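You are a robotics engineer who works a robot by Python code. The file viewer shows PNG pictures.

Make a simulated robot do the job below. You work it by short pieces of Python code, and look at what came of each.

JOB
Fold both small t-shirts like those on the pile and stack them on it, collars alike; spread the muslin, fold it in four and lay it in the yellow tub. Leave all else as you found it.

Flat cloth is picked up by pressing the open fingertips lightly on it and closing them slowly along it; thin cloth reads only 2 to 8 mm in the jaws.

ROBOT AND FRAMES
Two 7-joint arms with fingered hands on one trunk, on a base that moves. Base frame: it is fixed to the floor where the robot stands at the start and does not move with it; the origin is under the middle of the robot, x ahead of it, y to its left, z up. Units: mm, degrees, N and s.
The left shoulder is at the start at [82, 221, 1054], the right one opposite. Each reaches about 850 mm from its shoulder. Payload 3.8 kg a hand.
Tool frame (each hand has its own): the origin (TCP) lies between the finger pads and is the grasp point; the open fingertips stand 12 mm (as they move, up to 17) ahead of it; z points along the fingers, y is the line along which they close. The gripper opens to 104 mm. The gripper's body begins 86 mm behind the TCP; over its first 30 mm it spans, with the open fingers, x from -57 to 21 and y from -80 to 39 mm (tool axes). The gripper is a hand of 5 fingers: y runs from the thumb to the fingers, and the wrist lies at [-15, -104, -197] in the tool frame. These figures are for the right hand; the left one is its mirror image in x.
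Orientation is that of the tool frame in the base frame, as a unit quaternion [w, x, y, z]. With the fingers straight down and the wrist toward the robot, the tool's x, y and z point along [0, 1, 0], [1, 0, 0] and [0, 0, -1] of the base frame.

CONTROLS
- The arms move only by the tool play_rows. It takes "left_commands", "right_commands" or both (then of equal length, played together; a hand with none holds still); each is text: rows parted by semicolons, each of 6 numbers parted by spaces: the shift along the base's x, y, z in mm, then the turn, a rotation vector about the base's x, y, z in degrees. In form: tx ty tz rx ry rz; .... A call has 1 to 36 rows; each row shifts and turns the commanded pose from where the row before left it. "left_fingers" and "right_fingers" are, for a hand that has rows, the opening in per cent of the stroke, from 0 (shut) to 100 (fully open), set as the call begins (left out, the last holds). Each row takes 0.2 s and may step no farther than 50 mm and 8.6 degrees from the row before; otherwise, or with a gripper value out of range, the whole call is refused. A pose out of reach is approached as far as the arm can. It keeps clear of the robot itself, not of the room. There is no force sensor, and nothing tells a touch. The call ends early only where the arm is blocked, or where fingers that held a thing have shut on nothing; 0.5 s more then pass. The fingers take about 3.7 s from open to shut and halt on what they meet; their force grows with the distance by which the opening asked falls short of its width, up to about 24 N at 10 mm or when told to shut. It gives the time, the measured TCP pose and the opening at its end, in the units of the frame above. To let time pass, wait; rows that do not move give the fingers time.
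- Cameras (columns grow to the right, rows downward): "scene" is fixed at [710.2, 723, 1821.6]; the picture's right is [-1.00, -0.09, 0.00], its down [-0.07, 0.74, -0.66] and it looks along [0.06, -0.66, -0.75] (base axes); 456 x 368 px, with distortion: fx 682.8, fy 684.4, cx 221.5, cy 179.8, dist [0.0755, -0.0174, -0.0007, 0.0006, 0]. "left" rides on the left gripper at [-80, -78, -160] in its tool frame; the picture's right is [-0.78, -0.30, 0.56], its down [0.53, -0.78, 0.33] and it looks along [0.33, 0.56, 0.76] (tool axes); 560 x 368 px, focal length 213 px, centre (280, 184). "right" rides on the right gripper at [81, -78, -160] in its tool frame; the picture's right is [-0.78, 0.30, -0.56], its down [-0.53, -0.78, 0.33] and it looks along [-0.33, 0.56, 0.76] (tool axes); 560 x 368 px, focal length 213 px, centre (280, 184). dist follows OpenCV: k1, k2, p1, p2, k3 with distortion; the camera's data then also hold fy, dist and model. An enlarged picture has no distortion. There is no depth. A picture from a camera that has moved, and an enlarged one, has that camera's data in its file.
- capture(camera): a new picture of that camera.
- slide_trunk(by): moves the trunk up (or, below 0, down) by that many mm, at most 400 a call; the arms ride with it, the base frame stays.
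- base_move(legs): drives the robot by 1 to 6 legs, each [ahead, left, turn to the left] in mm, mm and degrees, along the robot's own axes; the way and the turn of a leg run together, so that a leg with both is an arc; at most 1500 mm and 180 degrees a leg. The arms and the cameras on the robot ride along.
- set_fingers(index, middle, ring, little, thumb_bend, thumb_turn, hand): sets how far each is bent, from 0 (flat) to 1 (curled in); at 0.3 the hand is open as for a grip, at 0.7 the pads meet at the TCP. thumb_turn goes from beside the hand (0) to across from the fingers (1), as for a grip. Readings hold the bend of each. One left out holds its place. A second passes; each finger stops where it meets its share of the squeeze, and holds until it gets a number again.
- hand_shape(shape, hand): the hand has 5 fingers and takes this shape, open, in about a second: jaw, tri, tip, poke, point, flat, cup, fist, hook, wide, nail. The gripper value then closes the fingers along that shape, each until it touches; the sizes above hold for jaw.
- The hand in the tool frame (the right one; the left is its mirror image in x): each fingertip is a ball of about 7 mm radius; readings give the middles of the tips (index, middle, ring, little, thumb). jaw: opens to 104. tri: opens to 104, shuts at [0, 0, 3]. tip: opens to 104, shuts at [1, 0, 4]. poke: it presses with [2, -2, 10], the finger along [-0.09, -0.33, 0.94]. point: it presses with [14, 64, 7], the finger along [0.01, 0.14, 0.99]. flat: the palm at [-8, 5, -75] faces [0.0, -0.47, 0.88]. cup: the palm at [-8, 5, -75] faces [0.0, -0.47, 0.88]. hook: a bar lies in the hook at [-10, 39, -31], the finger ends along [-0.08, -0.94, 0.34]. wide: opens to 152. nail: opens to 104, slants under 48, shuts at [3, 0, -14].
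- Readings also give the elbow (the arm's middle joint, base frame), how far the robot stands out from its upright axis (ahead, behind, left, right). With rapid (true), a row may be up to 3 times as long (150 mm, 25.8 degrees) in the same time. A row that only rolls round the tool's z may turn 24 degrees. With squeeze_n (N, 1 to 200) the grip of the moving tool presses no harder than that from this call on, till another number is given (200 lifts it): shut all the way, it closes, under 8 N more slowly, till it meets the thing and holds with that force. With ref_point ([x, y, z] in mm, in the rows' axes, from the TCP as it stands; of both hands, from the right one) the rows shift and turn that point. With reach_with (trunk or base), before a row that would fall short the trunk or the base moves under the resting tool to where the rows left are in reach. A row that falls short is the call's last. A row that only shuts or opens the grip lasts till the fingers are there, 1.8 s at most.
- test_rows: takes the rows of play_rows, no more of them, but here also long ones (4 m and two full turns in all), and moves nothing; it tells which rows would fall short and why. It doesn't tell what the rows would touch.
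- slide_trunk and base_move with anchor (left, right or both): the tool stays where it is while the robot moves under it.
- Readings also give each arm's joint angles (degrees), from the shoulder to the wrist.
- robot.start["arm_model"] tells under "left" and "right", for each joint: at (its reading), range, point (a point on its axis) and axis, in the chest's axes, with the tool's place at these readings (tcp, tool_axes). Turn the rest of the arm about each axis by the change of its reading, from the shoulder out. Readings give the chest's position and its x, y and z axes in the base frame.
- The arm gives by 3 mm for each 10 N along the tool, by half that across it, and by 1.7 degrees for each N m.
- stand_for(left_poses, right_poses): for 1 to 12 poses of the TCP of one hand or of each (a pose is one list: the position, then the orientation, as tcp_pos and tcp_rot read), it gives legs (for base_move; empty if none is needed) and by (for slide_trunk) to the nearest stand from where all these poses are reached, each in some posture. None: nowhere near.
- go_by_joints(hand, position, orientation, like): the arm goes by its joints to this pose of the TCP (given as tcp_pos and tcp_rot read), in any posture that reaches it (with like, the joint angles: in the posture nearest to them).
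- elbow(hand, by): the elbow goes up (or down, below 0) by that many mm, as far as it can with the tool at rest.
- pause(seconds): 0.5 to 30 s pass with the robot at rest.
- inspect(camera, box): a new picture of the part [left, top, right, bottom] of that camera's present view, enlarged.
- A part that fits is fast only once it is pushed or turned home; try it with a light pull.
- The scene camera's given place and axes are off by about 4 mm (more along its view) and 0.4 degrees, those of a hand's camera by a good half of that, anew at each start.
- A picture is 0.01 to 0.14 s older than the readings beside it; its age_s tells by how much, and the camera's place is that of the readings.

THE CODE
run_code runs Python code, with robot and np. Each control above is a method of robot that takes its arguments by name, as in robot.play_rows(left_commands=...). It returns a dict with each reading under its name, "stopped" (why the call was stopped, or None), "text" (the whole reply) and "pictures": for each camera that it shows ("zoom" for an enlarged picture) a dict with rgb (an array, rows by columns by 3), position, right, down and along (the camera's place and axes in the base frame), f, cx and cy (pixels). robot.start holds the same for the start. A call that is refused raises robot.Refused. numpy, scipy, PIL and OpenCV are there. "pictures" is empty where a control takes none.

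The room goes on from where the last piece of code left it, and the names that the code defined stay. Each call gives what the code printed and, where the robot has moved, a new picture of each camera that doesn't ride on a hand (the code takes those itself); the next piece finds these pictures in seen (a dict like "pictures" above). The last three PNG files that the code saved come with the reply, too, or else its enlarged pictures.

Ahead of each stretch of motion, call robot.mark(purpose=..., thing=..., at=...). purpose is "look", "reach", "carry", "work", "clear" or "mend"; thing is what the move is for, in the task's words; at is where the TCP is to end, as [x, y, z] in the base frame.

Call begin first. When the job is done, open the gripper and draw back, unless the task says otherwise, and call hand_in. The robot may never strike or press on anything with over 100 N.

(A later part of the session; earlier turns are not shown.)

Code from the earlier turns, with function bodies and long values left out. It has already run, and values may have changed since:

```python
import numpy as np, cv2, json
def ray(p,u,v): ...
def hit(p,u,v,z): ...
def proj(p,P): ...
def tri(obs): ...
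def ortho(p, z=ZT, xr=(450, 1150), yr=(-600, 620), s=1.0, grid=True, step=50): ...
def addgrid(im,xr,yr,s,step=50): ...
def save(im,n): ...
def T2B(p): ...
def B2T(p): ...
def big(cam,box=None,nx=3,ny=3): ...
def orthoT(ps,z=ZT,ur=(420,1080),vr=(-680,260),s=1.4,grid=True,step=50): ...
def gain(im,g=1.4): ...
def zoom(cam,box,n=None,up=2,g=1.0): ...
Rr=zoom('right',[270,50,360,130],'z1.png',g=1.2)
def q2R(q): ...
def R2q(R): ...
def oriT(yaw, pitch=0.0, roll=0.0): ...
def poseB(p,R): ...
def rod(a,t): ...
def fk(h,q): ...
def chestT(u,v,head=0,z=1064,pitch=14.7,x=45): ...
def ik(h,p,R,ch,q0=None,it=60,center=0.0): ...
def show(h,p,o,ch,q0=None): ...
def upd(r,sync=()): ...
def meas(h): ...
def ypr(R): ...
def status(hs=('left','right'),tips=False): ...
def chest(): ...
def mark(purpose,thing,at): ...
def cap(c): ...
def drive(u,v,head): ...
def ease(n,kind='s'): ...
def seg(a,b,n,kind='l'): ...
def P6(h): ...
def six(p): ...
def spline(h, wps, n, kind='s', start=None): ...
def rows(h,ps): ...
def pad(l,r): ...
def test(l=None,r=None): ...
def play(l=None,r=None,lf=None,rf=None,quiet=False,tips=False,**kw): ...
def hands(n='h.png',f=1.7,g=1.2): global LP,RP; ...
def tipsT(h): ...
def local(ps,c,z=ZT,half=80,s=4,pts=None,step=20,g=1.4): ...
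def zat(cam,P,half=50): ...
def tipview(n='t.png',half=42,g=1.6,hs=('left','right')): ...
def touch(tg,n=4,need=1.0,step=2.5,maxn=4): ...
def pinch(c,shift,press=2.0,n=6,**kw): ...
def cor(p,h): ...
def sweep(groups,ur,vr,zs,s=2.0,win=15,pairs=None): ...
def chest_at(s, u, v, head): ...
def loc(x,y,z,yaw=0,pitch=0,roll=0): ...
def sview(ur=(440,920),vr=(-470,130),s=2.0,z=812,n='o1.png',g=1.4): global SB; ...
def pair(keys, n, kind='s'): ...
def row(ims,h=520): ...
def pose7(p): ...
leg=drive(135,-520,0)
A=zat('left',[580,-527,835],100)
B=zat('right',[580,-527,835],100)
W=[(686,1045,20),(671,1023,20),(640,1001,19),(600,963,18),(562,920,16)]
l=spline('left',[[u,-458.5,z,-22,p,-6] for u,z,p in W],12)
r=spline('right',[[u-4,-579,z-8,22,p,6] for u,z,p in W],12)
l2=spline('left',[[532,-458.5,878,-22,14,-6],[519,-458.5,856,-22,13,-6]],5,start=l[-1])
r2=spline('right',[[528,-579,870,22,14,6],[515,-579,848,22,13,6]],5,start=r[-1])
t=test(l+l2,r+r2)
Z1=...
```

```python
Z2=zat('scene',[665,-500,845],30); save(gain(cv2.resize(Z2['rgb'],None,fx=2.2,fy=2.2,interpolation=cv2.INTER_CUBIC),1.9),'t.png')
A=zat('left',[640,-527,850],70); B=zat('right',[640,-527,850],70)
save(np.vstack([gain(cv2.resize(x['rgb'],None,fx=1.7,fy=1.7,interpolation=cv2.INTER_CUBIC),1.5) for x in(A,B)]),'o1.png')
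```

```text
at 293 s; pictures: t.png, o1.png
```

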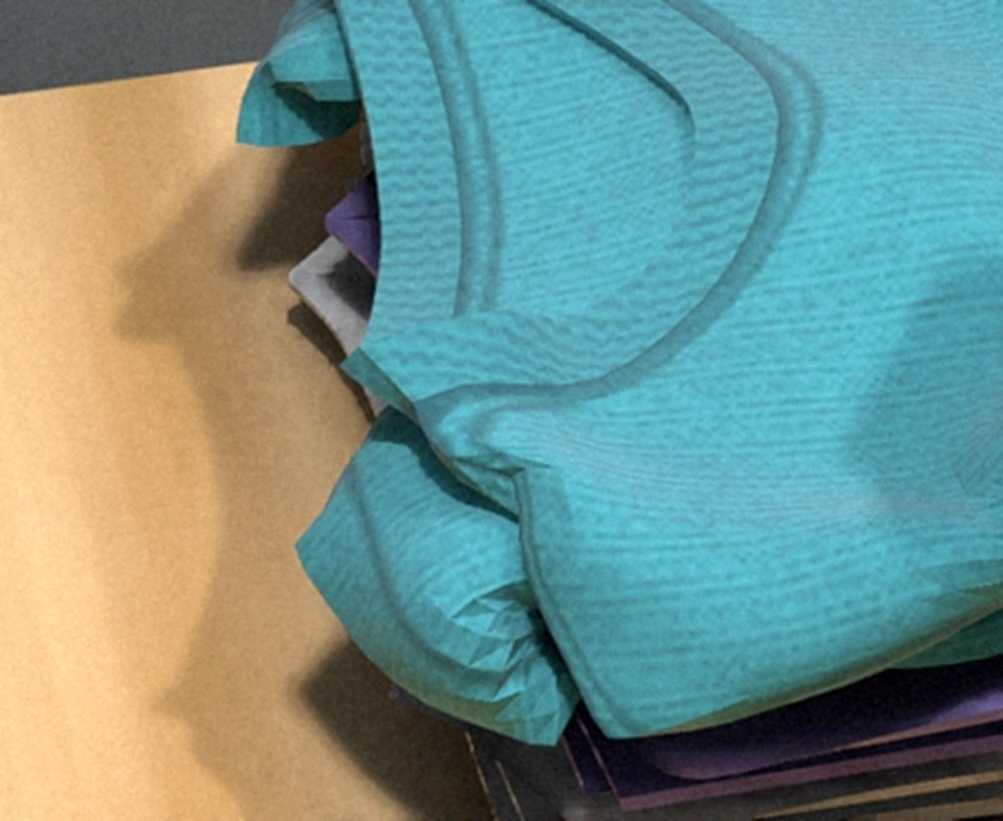

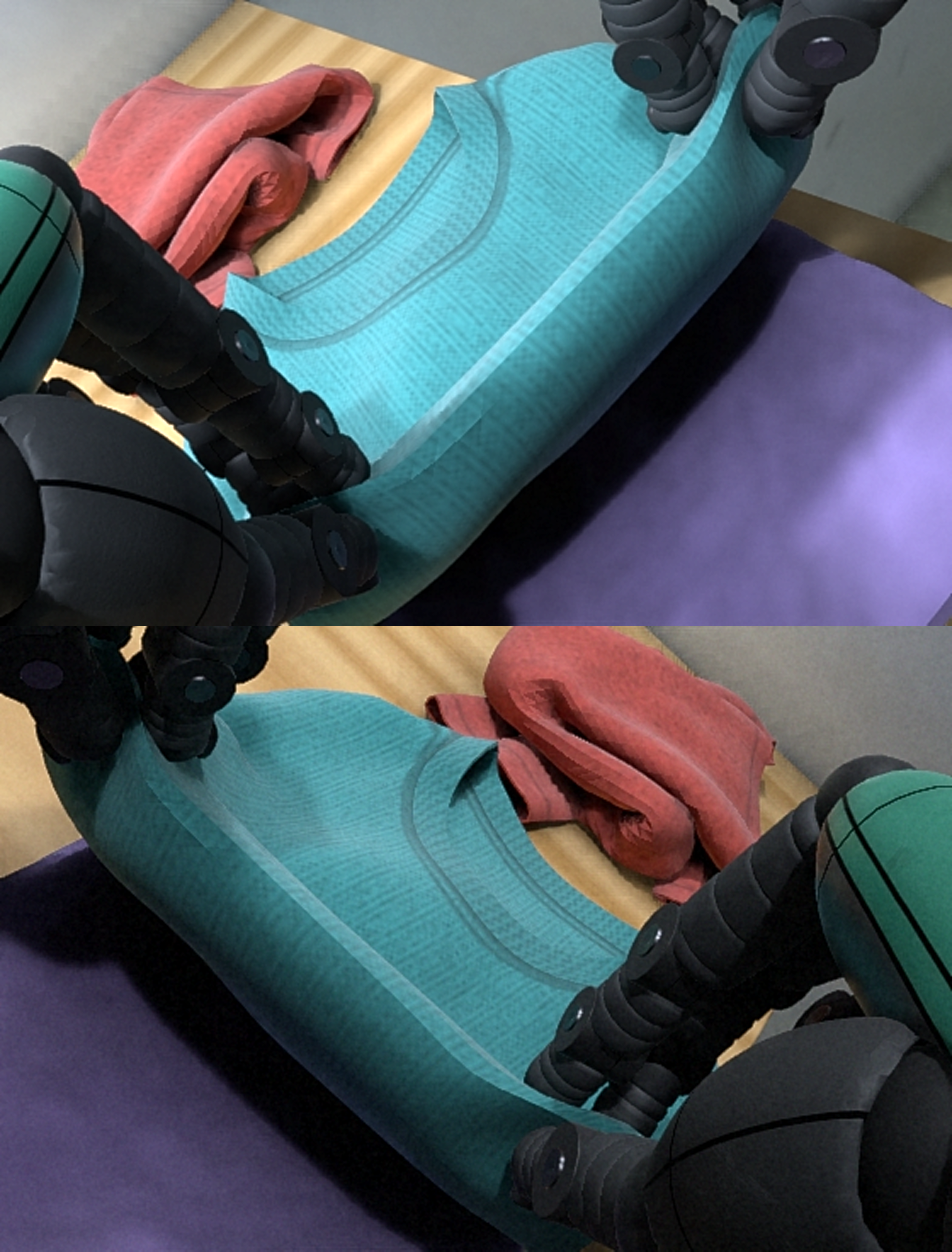

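```python
l2=spline('left',[[534,-458.5,892,-22,14,-6],[516,-458.5,866,-22,13,-6]],6); r2=spline('right',[[530,-579,884,22,14,6],[512,-579,858,22,13,6]],6)
t=test(l2,r2)
if t['text'].startswith('every'):
    play(l2,r2)
    hands(); Z1=zat('scene',[600,-527,850],50); save(gain(cv2.resize(Z1['rgb'],None,fx=2.2,fy=2.2,interpolation=cv2.INTER_CUBIC),1.8),'t.png')
```

```text
left 6 max step 14.4 mm 0.7 deg
right 6 max step 14.4 mm 0.7 deg
every row is in reach
left fingertips at the last pose, as now bent (base frame): [[626.0, -308.0, 864.0], [629.0, -293.0, 862.0], [625.0, -274.0, 864.0], [626.0, -258.0, 874.0], [611.0, -301.0, 860.0]]
right fingertips at the last pose, as now bent (base frame): [[653.0, -409.0, 856.0], [664.0, -422.0, 855.0], [668.0, -440.0, 855.0], [677.0, -454.0, 866.0], [643.0, -423.0, 852.0]]
t 295.1 stopped None base [ 138. -513.] 0.5 chest [ 133. -512. 1203.] [-275.0, 182.0]
  left [ 515.6 -460.   867.7] [-22.   13.1  -6.1] dev [-0.4 -1.5  1.7] w 0.0 q [ 46.  57. -78. 136.   8. -57.  70.] elb [ 295.  -60. 1067.]
  right [ 511.7 -579.8  859.2] [21.9 13.3  6.2] dev [-0.3 -0.8  1.2] w 0.0 q [ 30.  59. -64. 137.   6. -54.  64.] elb [ 259. -970. 1049.]
at 295 s; pictures: scene, h.png, t.png
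```

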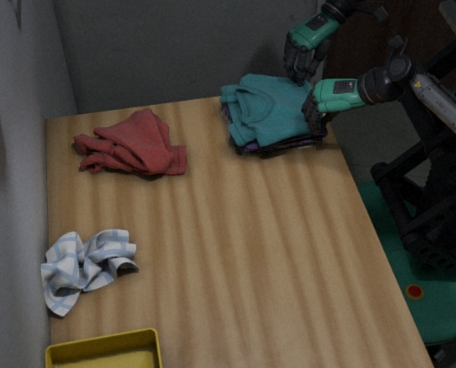

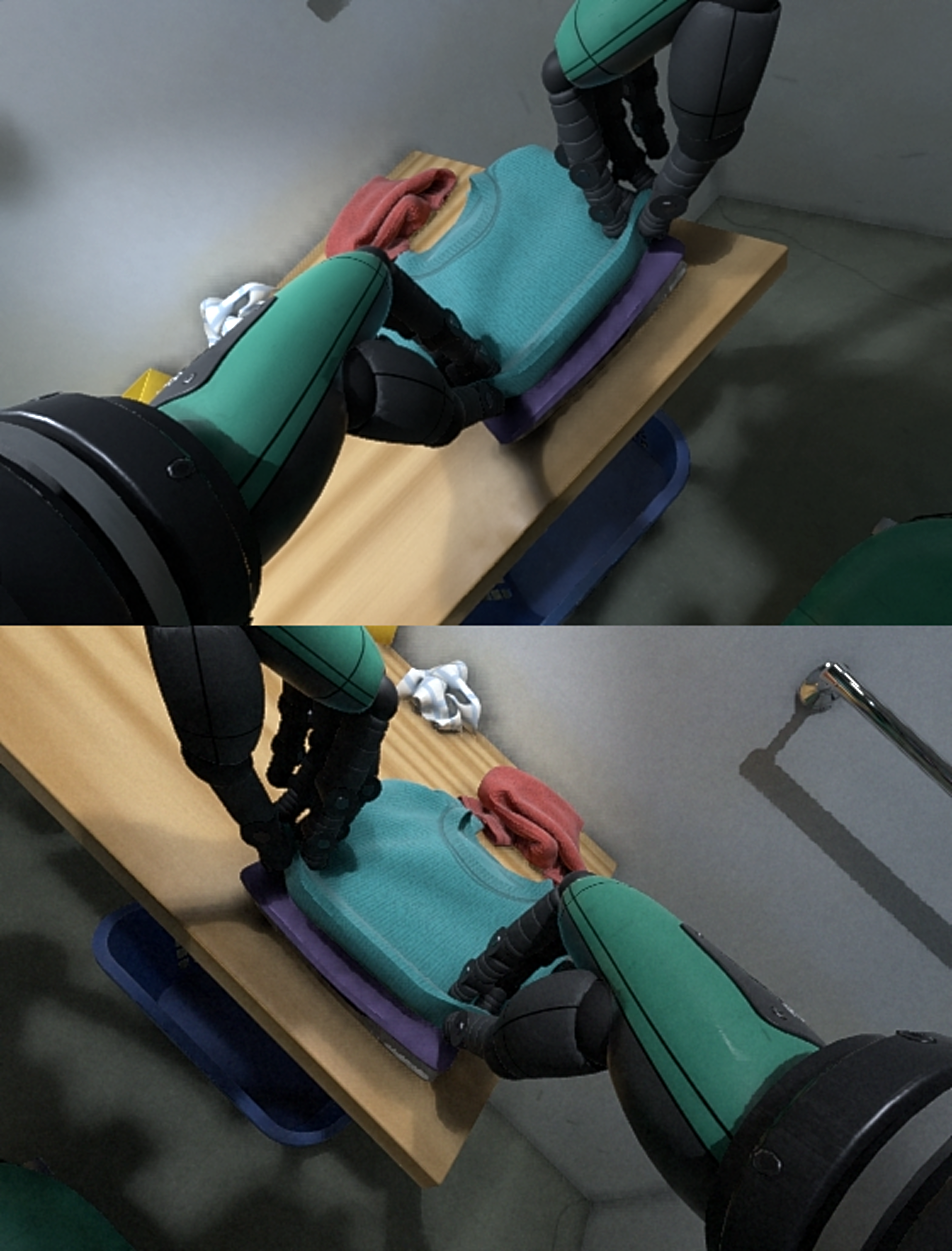

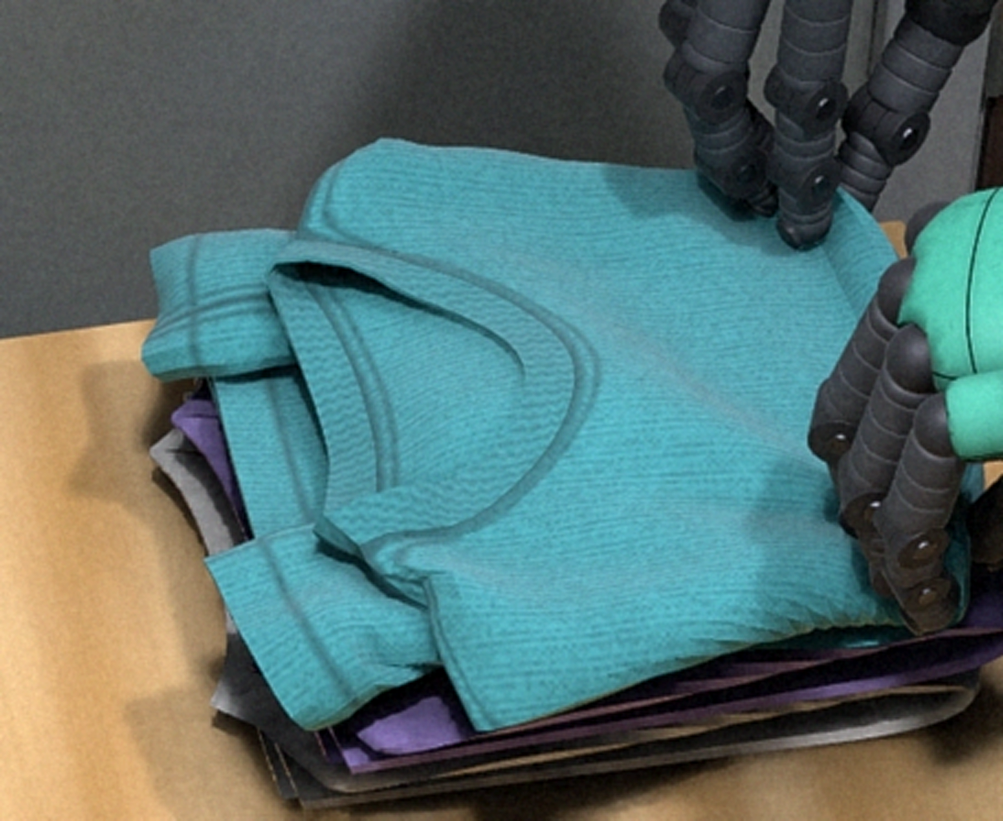

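```python
A=zat('left',[520,-527,845],100); B=zat('right',[520,-527,845],100)
save(np.vstack([np.hstack([local([cap('scene'),Z1],[590,-527],z,half=130,s=2.6,g=1.8) for z in(835,852)]),np.hstack([local([LP,A],[590,-527],848,half=130,s=2.6),local([RP,B],[590,-527],840,half=130,s=2.6)])]),'o1.png')
```

```text
at 295 s; pictures: o1.png
```

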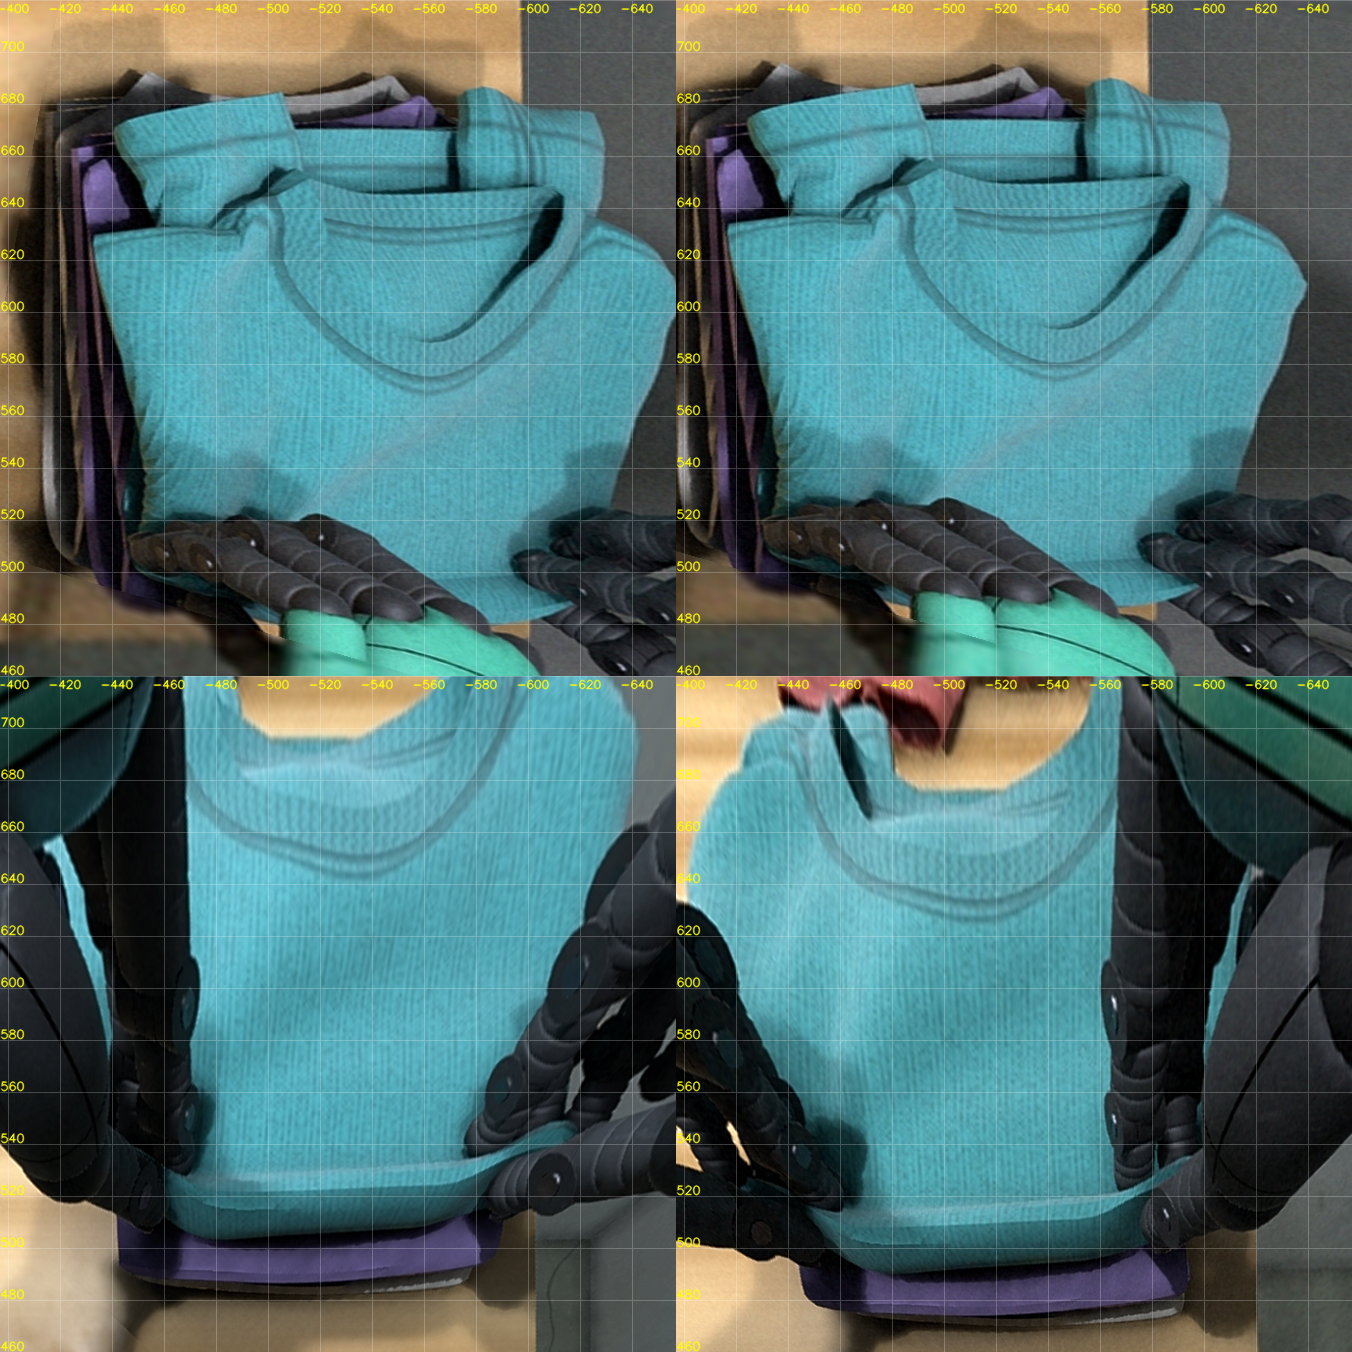

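```python
l=spline('left',[[504,-457,862,-22,13,-6],[502,-456.5,856,-22,13,-6]],4); r=spline('right',[[498,-579,854,22,13,6],[496,-579,848,22,13,6]],4)
t=test(l,r)
if t['text'].startswith('every'):
    play(l,r,quiet=True)
    mark('clear','let go of the teal t-shirt on the pile',[540,-450,905])
    l=spline('left',[[495,-455,857,-22,13,-6]],3); r=spline('right',[[489,-580,849,22,13,6]],3)
    l+=spline('left',[[500,-454,880,-23,8,-6],[540,-450,915,-25,0,-6]],6,start=l[-1]); r+=spline('right',[[494,-581,872,23,8,6],[534,-585,907,25,0,6]],6,start=r[-1])
    t=test(l,r)
    if t['text'].startswith('every'):
        play(l,r,lf=26,rf=26)
    hands(); Z1=zat('scene',[600,-527,850],50); save(gain(cv2.resize(Z1['rgb'],None,fx=2.2,fy=2.2,interpolation=cv2.INTER_CUBIC),1.8),'t.png')
```

```text
left 4 max step 5.7 mm 0.0 deg
right 4 max step 6.3 mm 0.0 deg
every row is in reach
left fingertips at the last pose, as now bent (base frame): [[612.0, -310.0, 854.0], [615.0, -295.0, 852.0], [611.0, -276.0, 854.0], [612.0, -260.0, 864.0], [597.0, -303.0, 850.0]]
right fingertips at the last pose, as now bent (base frame): [[638.0, -413.0, 846.0], [648.0, -426.0, 845.0], [653.0, -444.0, 845.0], [662.0, -458.0, 856.0], [628.0, -428.0, 842.0]]
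left 9 max step 15.8 mm 2.8 deg
right 9 max step 15.8 mm 2.8 deg
every row is in reach
left fingertips at the last pose, as now bent (base frame): [[645.0, -293.0, 911.0], [648.0, -279.0, 911.0], [645.0, -260.0, 913.0], [651.0, -244.0, 923.0], [631.0, -286.0, 912.0]]
right fingertips at the last pose, as now bent (base frame): [[675.0, -409.0, 903.0], [685.0, -422.0, 903.0], [692.0, -439.0, 903.0], [703.0, -451.0, 915.0], [665.0, -425.0, 903.0]]
t 299.2 stopped None base [ 138. -513.] 0.5 chest [ 133. -513. 1204.] [-275.0, 182.0]
  left [ 539.1 -451.5  915.7] [-24.9   0.1  -6.1] dev [-0.9 -1.5  0.7] w 28.3 q [ 61.  54. -73. 131.  43. -66.  54.] elb [ 336.  -70. 1099.]
  right [ 533.1 -586.5  907.2] [25.   0.2  5.9] dev [-0.9 -1.5  0.2] w 27.7 q [ 46.  55. -60. 133.  40. -68.  49.] elb [ 310. -958. 1069.]
at 299 s; pictures: scene, h.png, t.png
```

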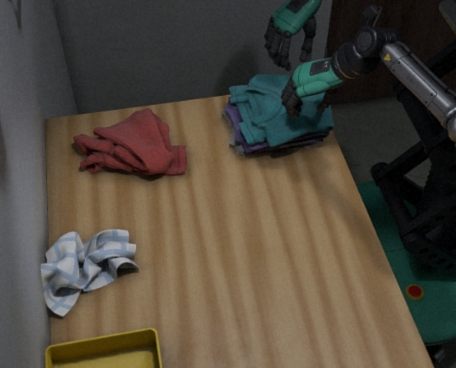

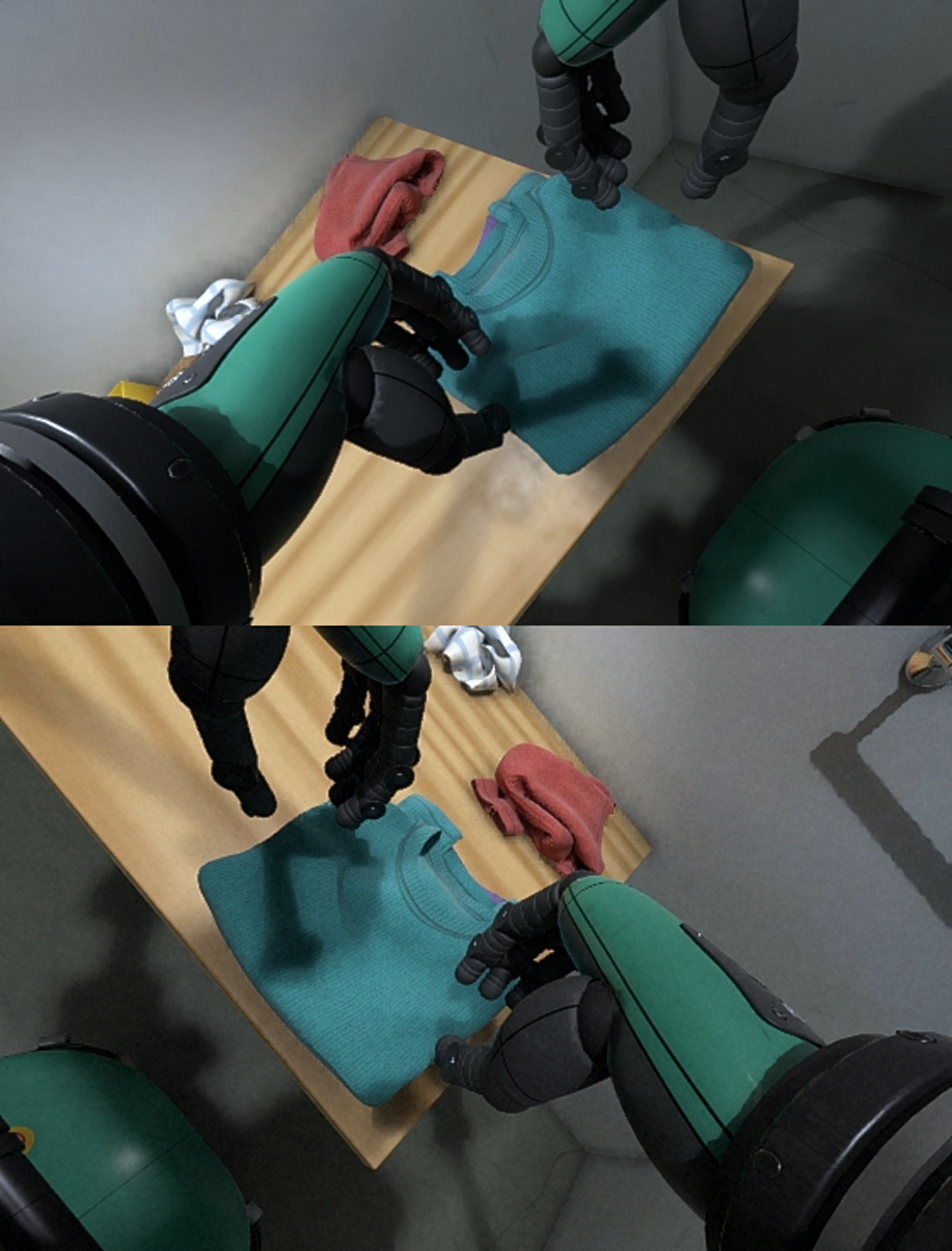

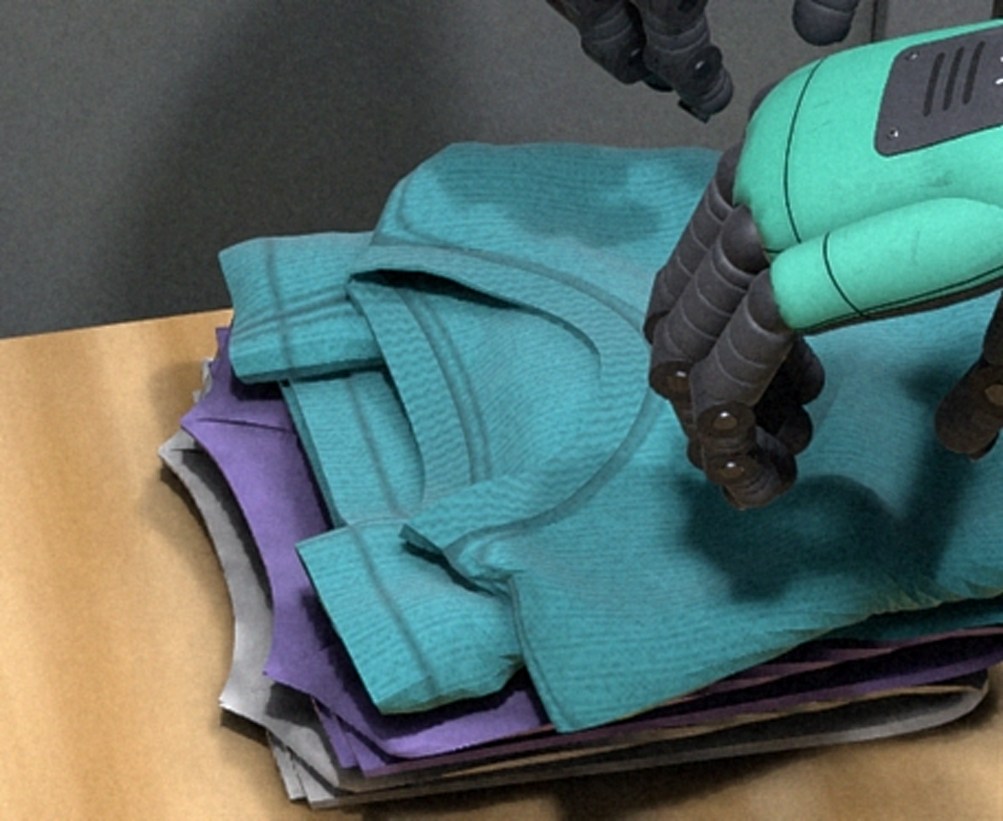

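```python
A=zat('left',[560,-527,850],90); B=zat('right',[560,-527,850],90)
save(np.vstack([np.hstack([local([cap('scene'),Z1],[570,-527],z,half=130,s=2.6,g=1.8) for z in(835,860)]),np.hstack([local([LP,A],[570,-527],862,half=130,s=2.6),local([RP,B],[570,-527],854,half=130,s=2.6)])]),'o1.png')
def triT(obs):
    X,e=tri(obs); return B2T(X).round(1),e
print('collar front mid',triT([(LP,528/1.7,302/1.7),(RP,420/1.7,(915-626)/1.7)]))
print('L collar tip',triT([(RP,441/1.7,(832-626)/1.7),(Z1,402/2.2,530/2.2)]))
print('R collar tip',triT([(LP,512/1.7,203/1.7),(Z1,350/2.2,278/2.2)]))
print('L shoulder',triT([(RP,322/1.7,(803-626)/1.7),(Z1,560/2.2,730/2.2)]))
print('L flap inner corner',triT([(RP,462/1.7,(838-626)/1.7),(Z1,296/2.2,543/2.2)]))
```

```text
collar front mid (array([ 611.8, -513.4,  809.3]), [2.5, 2.5])
L collar tip (array([ 639.6, -476.2,  863.7]), [0.6, 0.6])
R collar tip (array([ 637.8, -559.3,  878. ]), [2.6, 2.6])
L shoulder (array([ 598.3, -412.3,  841.4]), [16.0, 16.0])
L flap inner corner (array([ 664.1, -485.3,  854.4]), [1.1, 1.1])
at 299 s; pictures: o1.png
```

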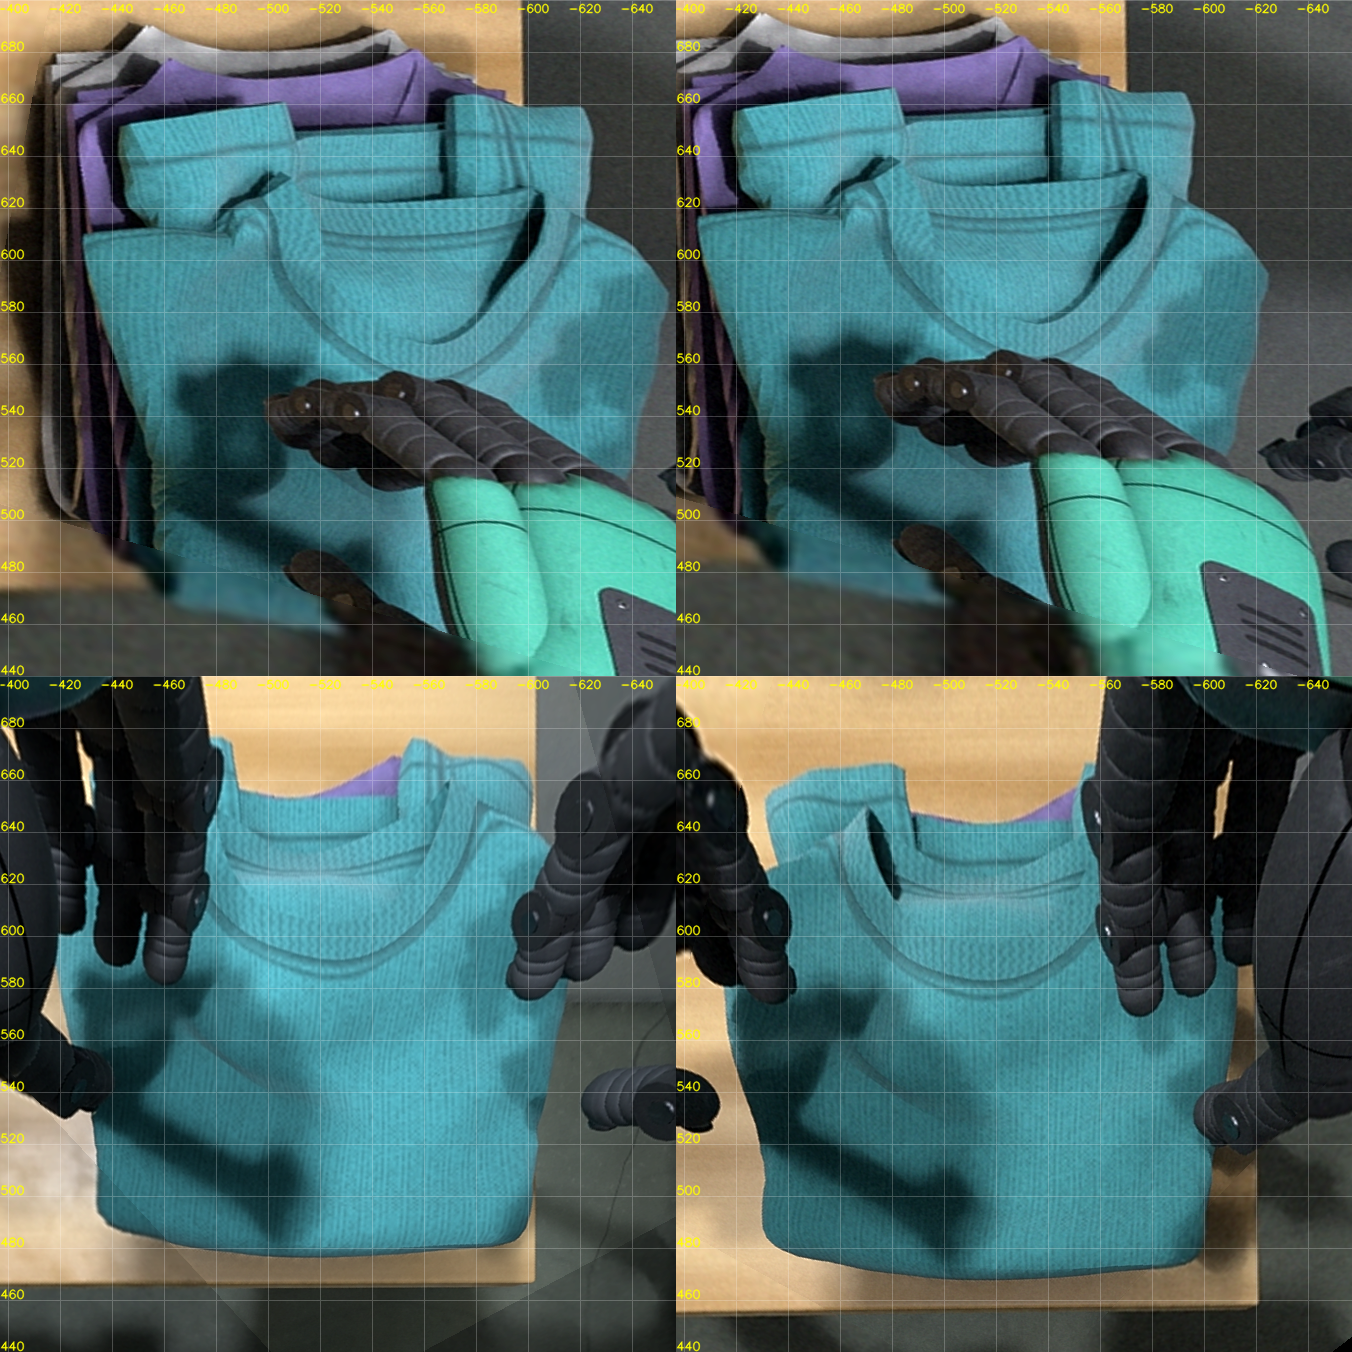

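```python
mark('work','teal t-shirt: smooth it flat on the pile',[588,-455,863])
l=spline('left',[[548,-454,885,-25,-2,-4],[552,-455,864,-25,-3,-4]],4); r=spline('right',[[542,-581,877,25,-2,4],[545,-579,856,25,-3,4]],4)
l+=spline('left',[[586,-455,861,-25,-3,-4]],5,start=l[-1]); r+=spline('right',[[579,-579,853,25,-3,4]],5,start=r[-1])
l+=spline('left',[[590,-452,900,-25,-3,-4],[610,-420,960,-28,0,-2]],6,start=l[-1]); r+=spline('right',[[583,-582,892,25,-3,4],[600,-600,960,28,0,2]],6,start=r[-1])
t=test(l,r)
if t['text'].startswith('every'):
    play(l,r)
    hands(); Z1=zat('scene',[600,-527,850],55); save(gain(cv2.resize(Z1['rgb'],None,fx=2.2,fy=2.2,interpolation=cv2.INTER_CUBIC),1.8),'t.png')
    save(np.hstack([local([LP],[570,-527],862,half=130,s=2.6),local([RP],[570,-527],854,half=130,s=2.6)]),'o1.png')
```

```text
left 15 max step 22.2 mm 1.7 deg
right 15 max step 22.7 mm 1.7 deg
every row is in reach
left fingertips at the last pose, as now bent (base frame): [[720.0, -250.0, 957.0], [724.0, -233.0, 956.0], [727.0, -217.0, 960.0], [733.0, -202.0, 971.0], [680.0, -235.0, 958.0]]
right fingertips at the last pose, as now bent (base frame): [[751.0, -396.0, 957.0], [763.0, -408.0, 956.0], [775.0, -421.0, 959.0], [787.0, -431.0, 971.0], [724.0, -430.0, 957.0]]
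t 302.6 stopped None base [ 138. -513.] 0.5 chest [ 133. -513. 1204.] [-275.0, 182.0]
  left [ 609.6 -421.6  961.3] [-28.1  -0.1  -2. ] dev [-0.4 -1.6  1.3] w 26.3 q [ 70.  52. -70. 120.  56. -66.  39.] elb [ 355.  -75. 1125.]
  right [ 599.  -601.3  960.5] [27.8  0.3  2.1] dev [-1.  -1.3  0.5] w 27.7 q [ 56.  51. -56. 123.  51. -72.  36.] elb [ 345. -943. 1085.]
at 303 s; pictures: scene, h.png, t.png, o1.png
```

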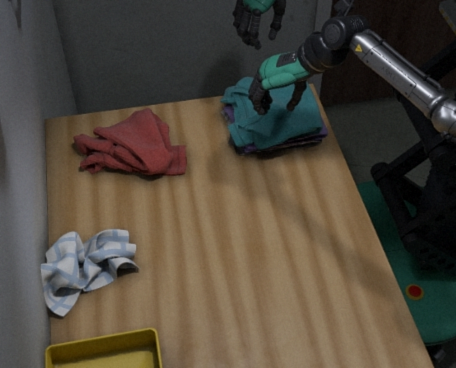

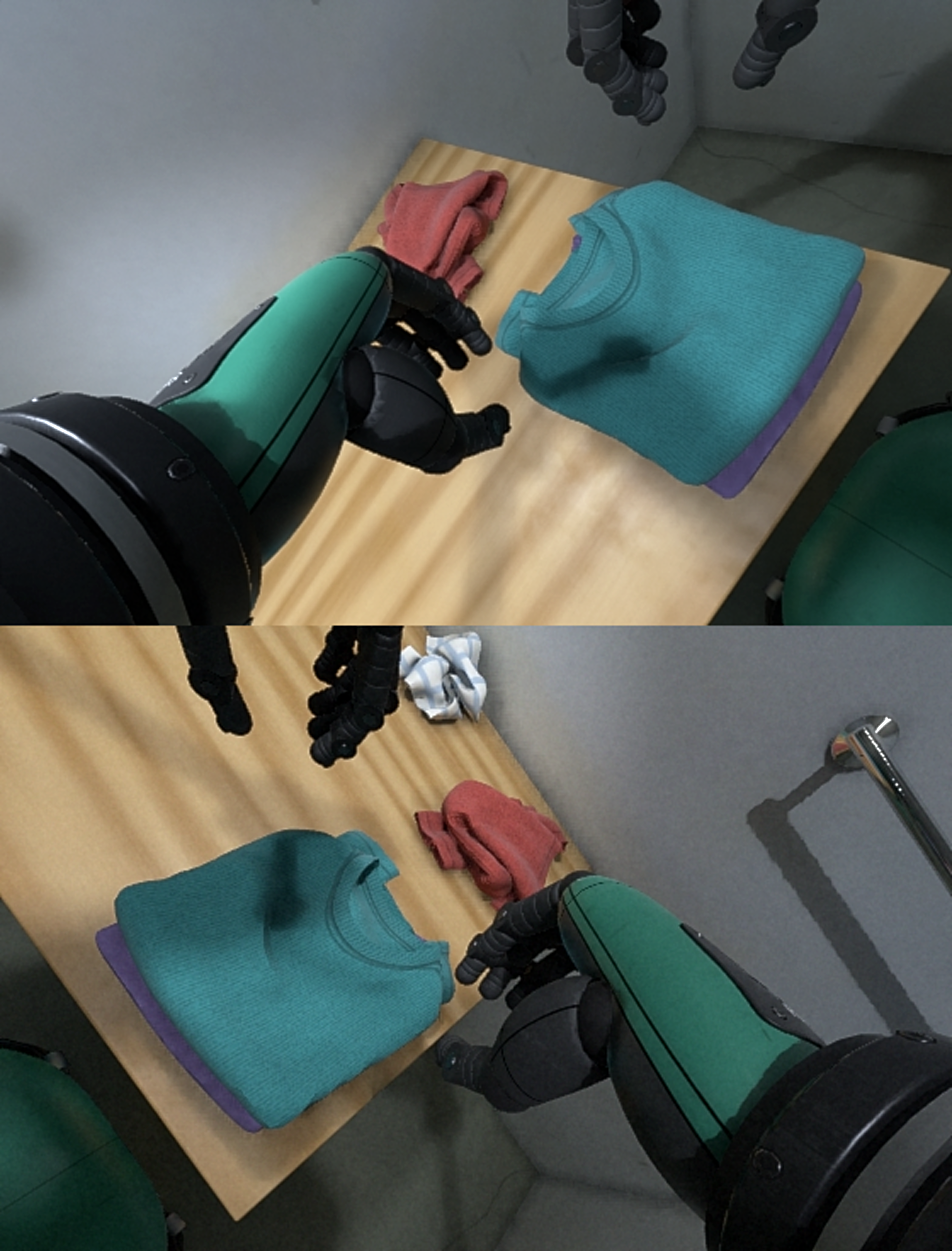

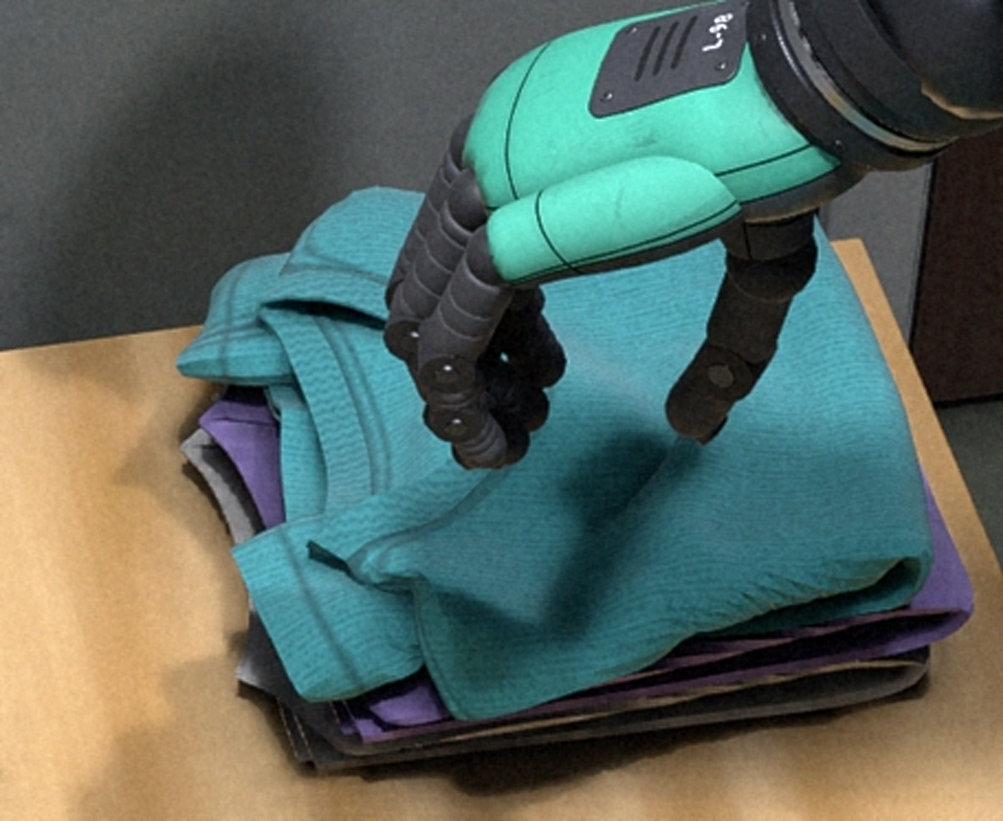

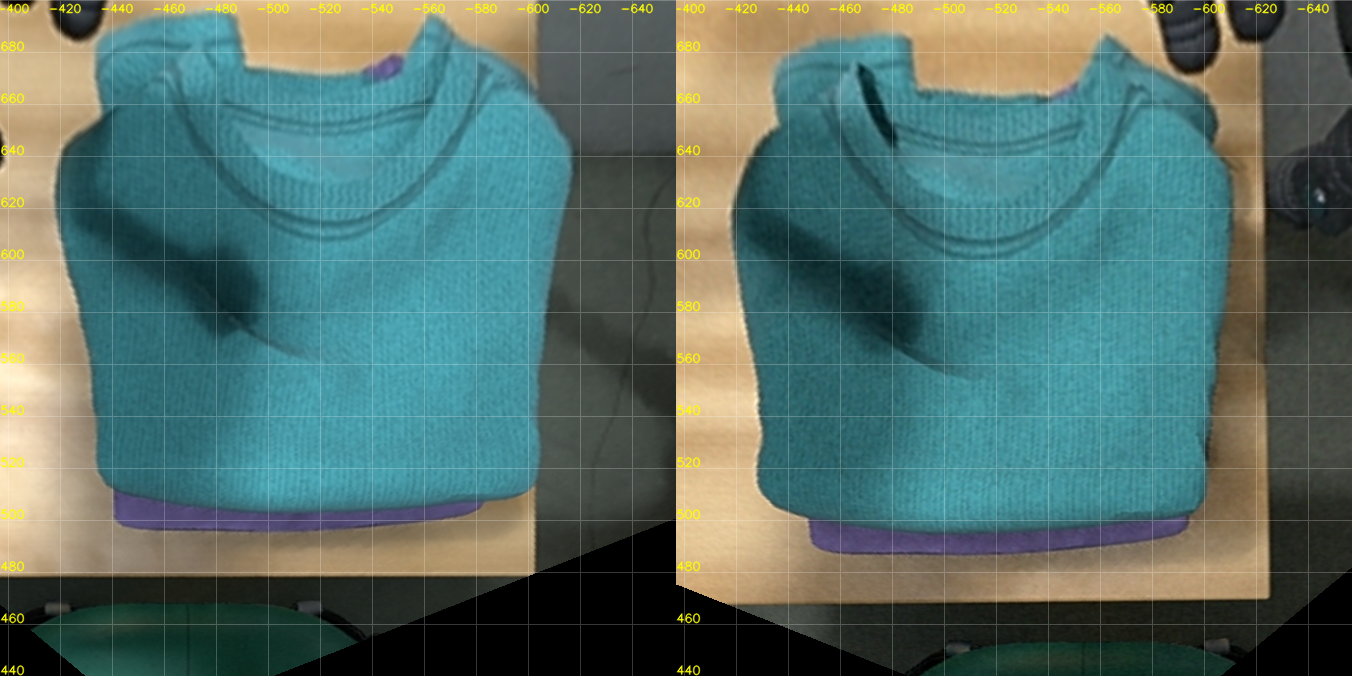

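```python
Zr2=zat('scene',[890,-510,835],46); A=zat('left',[890,-510,835],45); B=zat('right',[890,-510,835],45)
save(gain(cv2.resize(Zr2['rgb'],None,fx=2.6,fy=2.6,interpolation=cv2.INTER_CUBIC),1.9),'t.png')
save(np.vstack([gain(cv2.resize(x['rgb'],None,fx=1.8,fy=1.8,interpolation=cv2.INTER_CUBIC),1.6) for x in(A,B)]),'o1.png')
save(gain(cv2.resize(Rr['rgb'],None,fx=2,fy=2,interpolation=cv2.INTER_CUBIC),1.6),'h.png'); print(B2T(Rr['position']))
```

```text
[ 384.26393904 -220.56070628 1127.1       ]
at 303 s; pictures: t.png, o1.png, h.png
```

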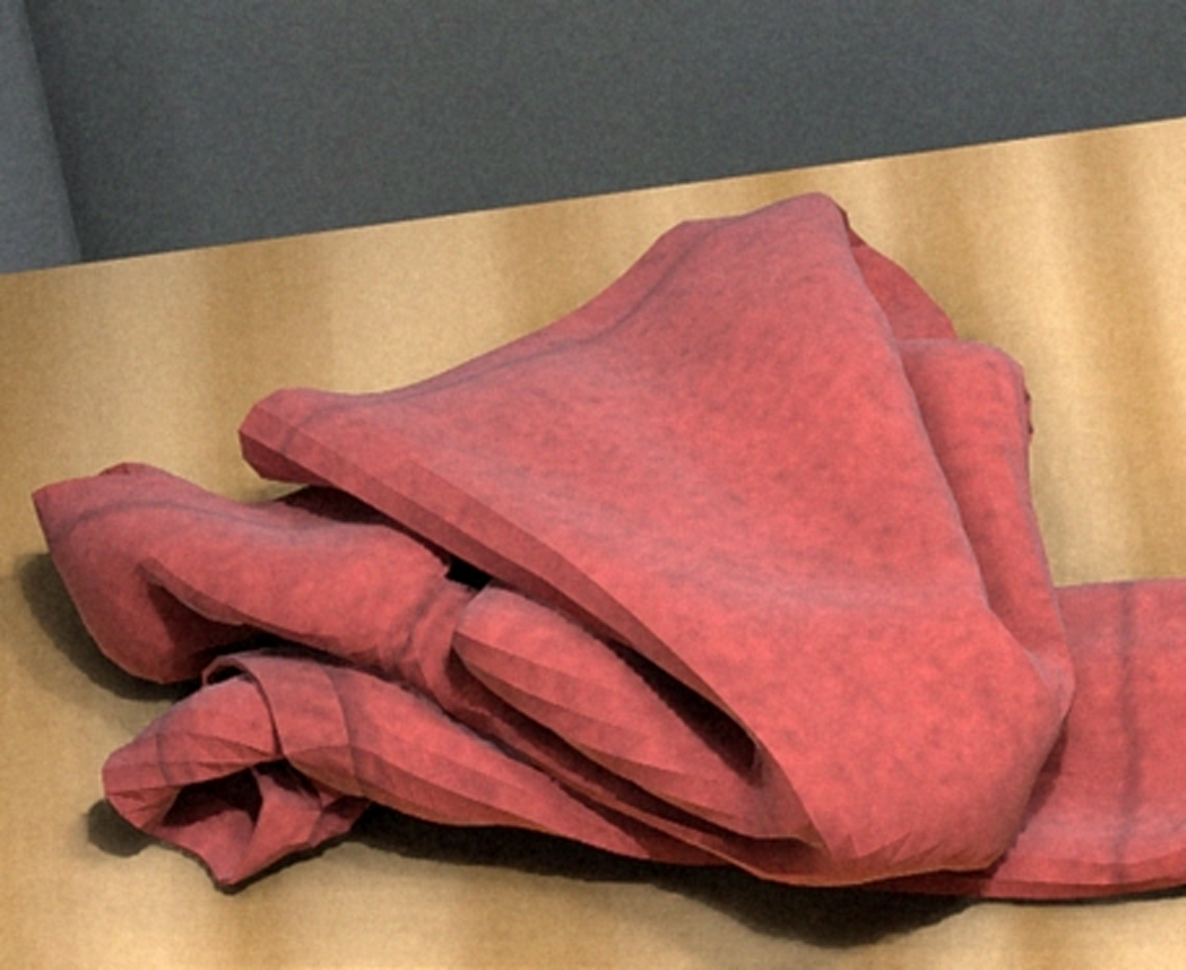

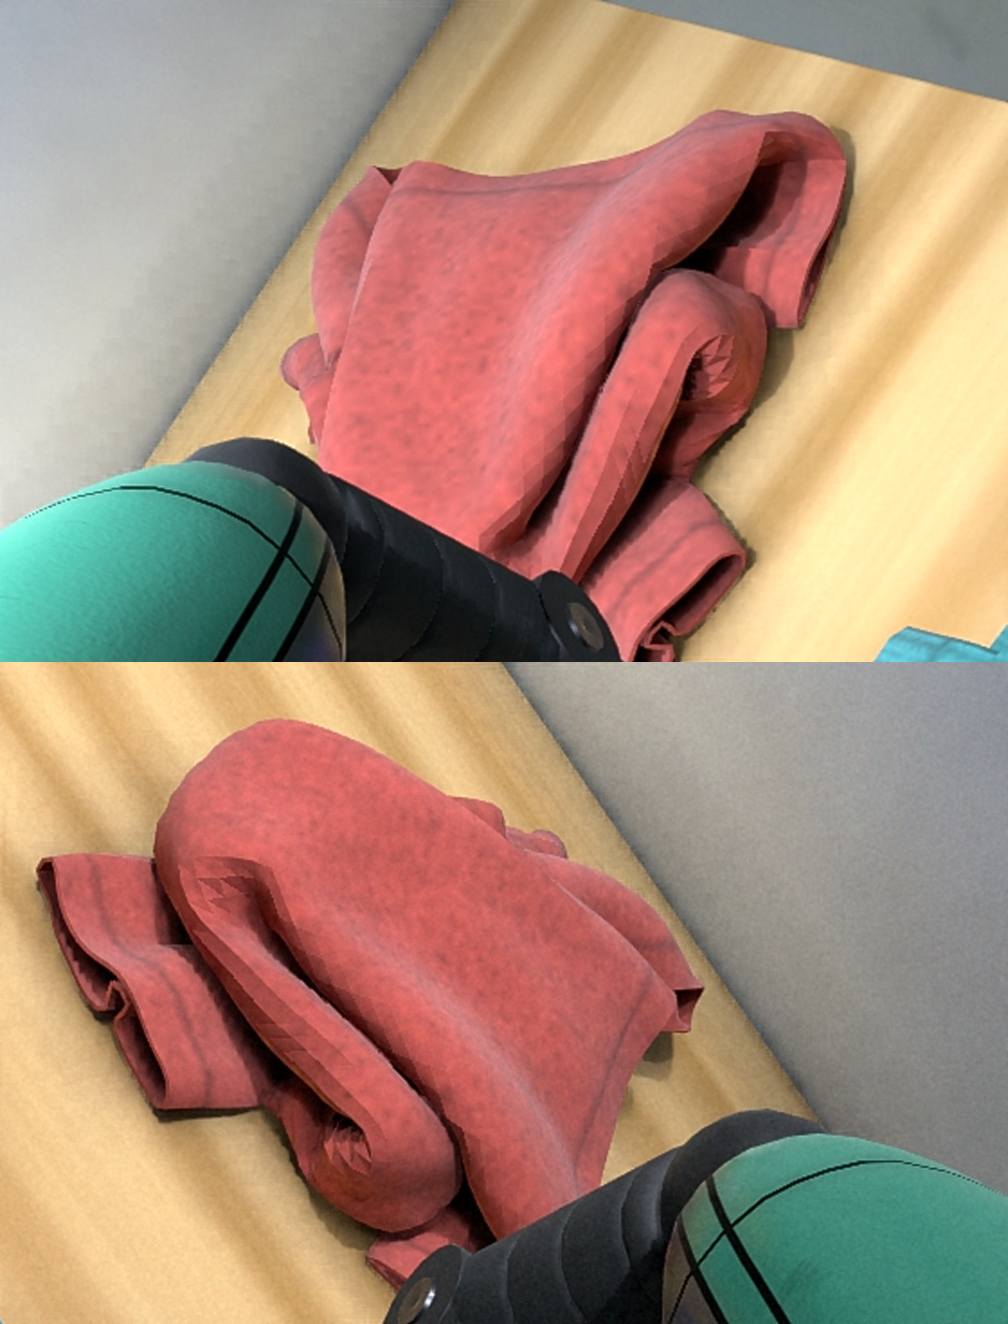

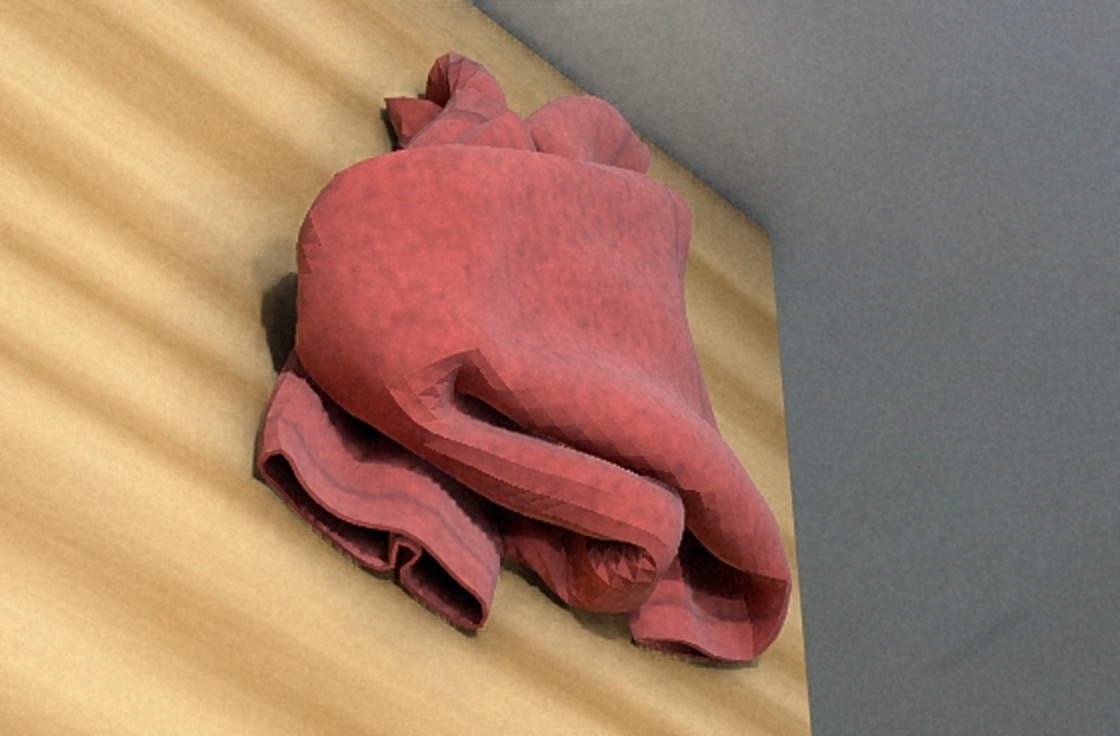

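```python
RA,RB=A,B
def o(p,x,y,k): return (p,x/k,y/k)
print('near corner',triT([o(RA,800,325,1.8),o(RB,368,1262-662,1.8),o(Rr,633,640,2)]))
print('return strip/curl',triT([o(RA,843,165,1.8),o(Rr,755,660,2)]))
print('far hem end',triT([o(RA,413,163,1.8),o(RB,674,1012-662,1.8),o(Zr2,270,392,2.6)]))
print('top hem peak',triT([o(RA,715,112,1.8),o(Zr2,685,222,2.6)]))
print('far cuff',triT([o(RA,373,167,1.8),o(RB,703,990-662,1.8),o(Zr2,35,495,2.6)]))
print('near cuff R',triT([o(RA,748,555,1.8),o(RB,162,1112-662,1.8),o(Rr,482,628,2)]))
print('roll end',triT([o(RA,712,355,1.8),o(RB,345,1148-662,1.8),o(Rr,625,560,2)]))
save(np.hstack([local([cap('scene'),Zr2],[890,-510],z,half=140,s=2.5,g=1.9) for z in(815,845)]),'o1.png')
Z3=zat('scene',[970,-470,830],22); Z4=zat('scene',[945,-545,840],22)
save(np.vstack([gain(cv2.resize(x['rgb'],None,fx=2,fy=2,interpolation=cv2.INTER_CUBIC),2.0) for x in(Z3,Z4)]),'t.png')
```

```text
near corner (array([ 824.6, -554.2,  793.2]), [8.2, 5.7, 2.7])
return strip/curl (array([ 858.6, -613.8,  787.2]), [4.3, 4.3])
far hem end (array([ 951.7, -539.3,  846.5]), [8.7, 6.9, 2.3])
top hem peak (array([ 867.2, -590.9,  833.4]), [4.4, 4.4])
far cuff (array([1000.2, -537. ,  829.6]), [8.5, 6.1, 2.8])
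near cuff R (array([ 786. , -488.6,  799.3]), [7.6, 5.7, 2.0])
roll end (array([ 818. , -526.2,  820. ]), [10.0, 7.3, 3.2])
at 303 s; pictures: o1.png, t.png
```

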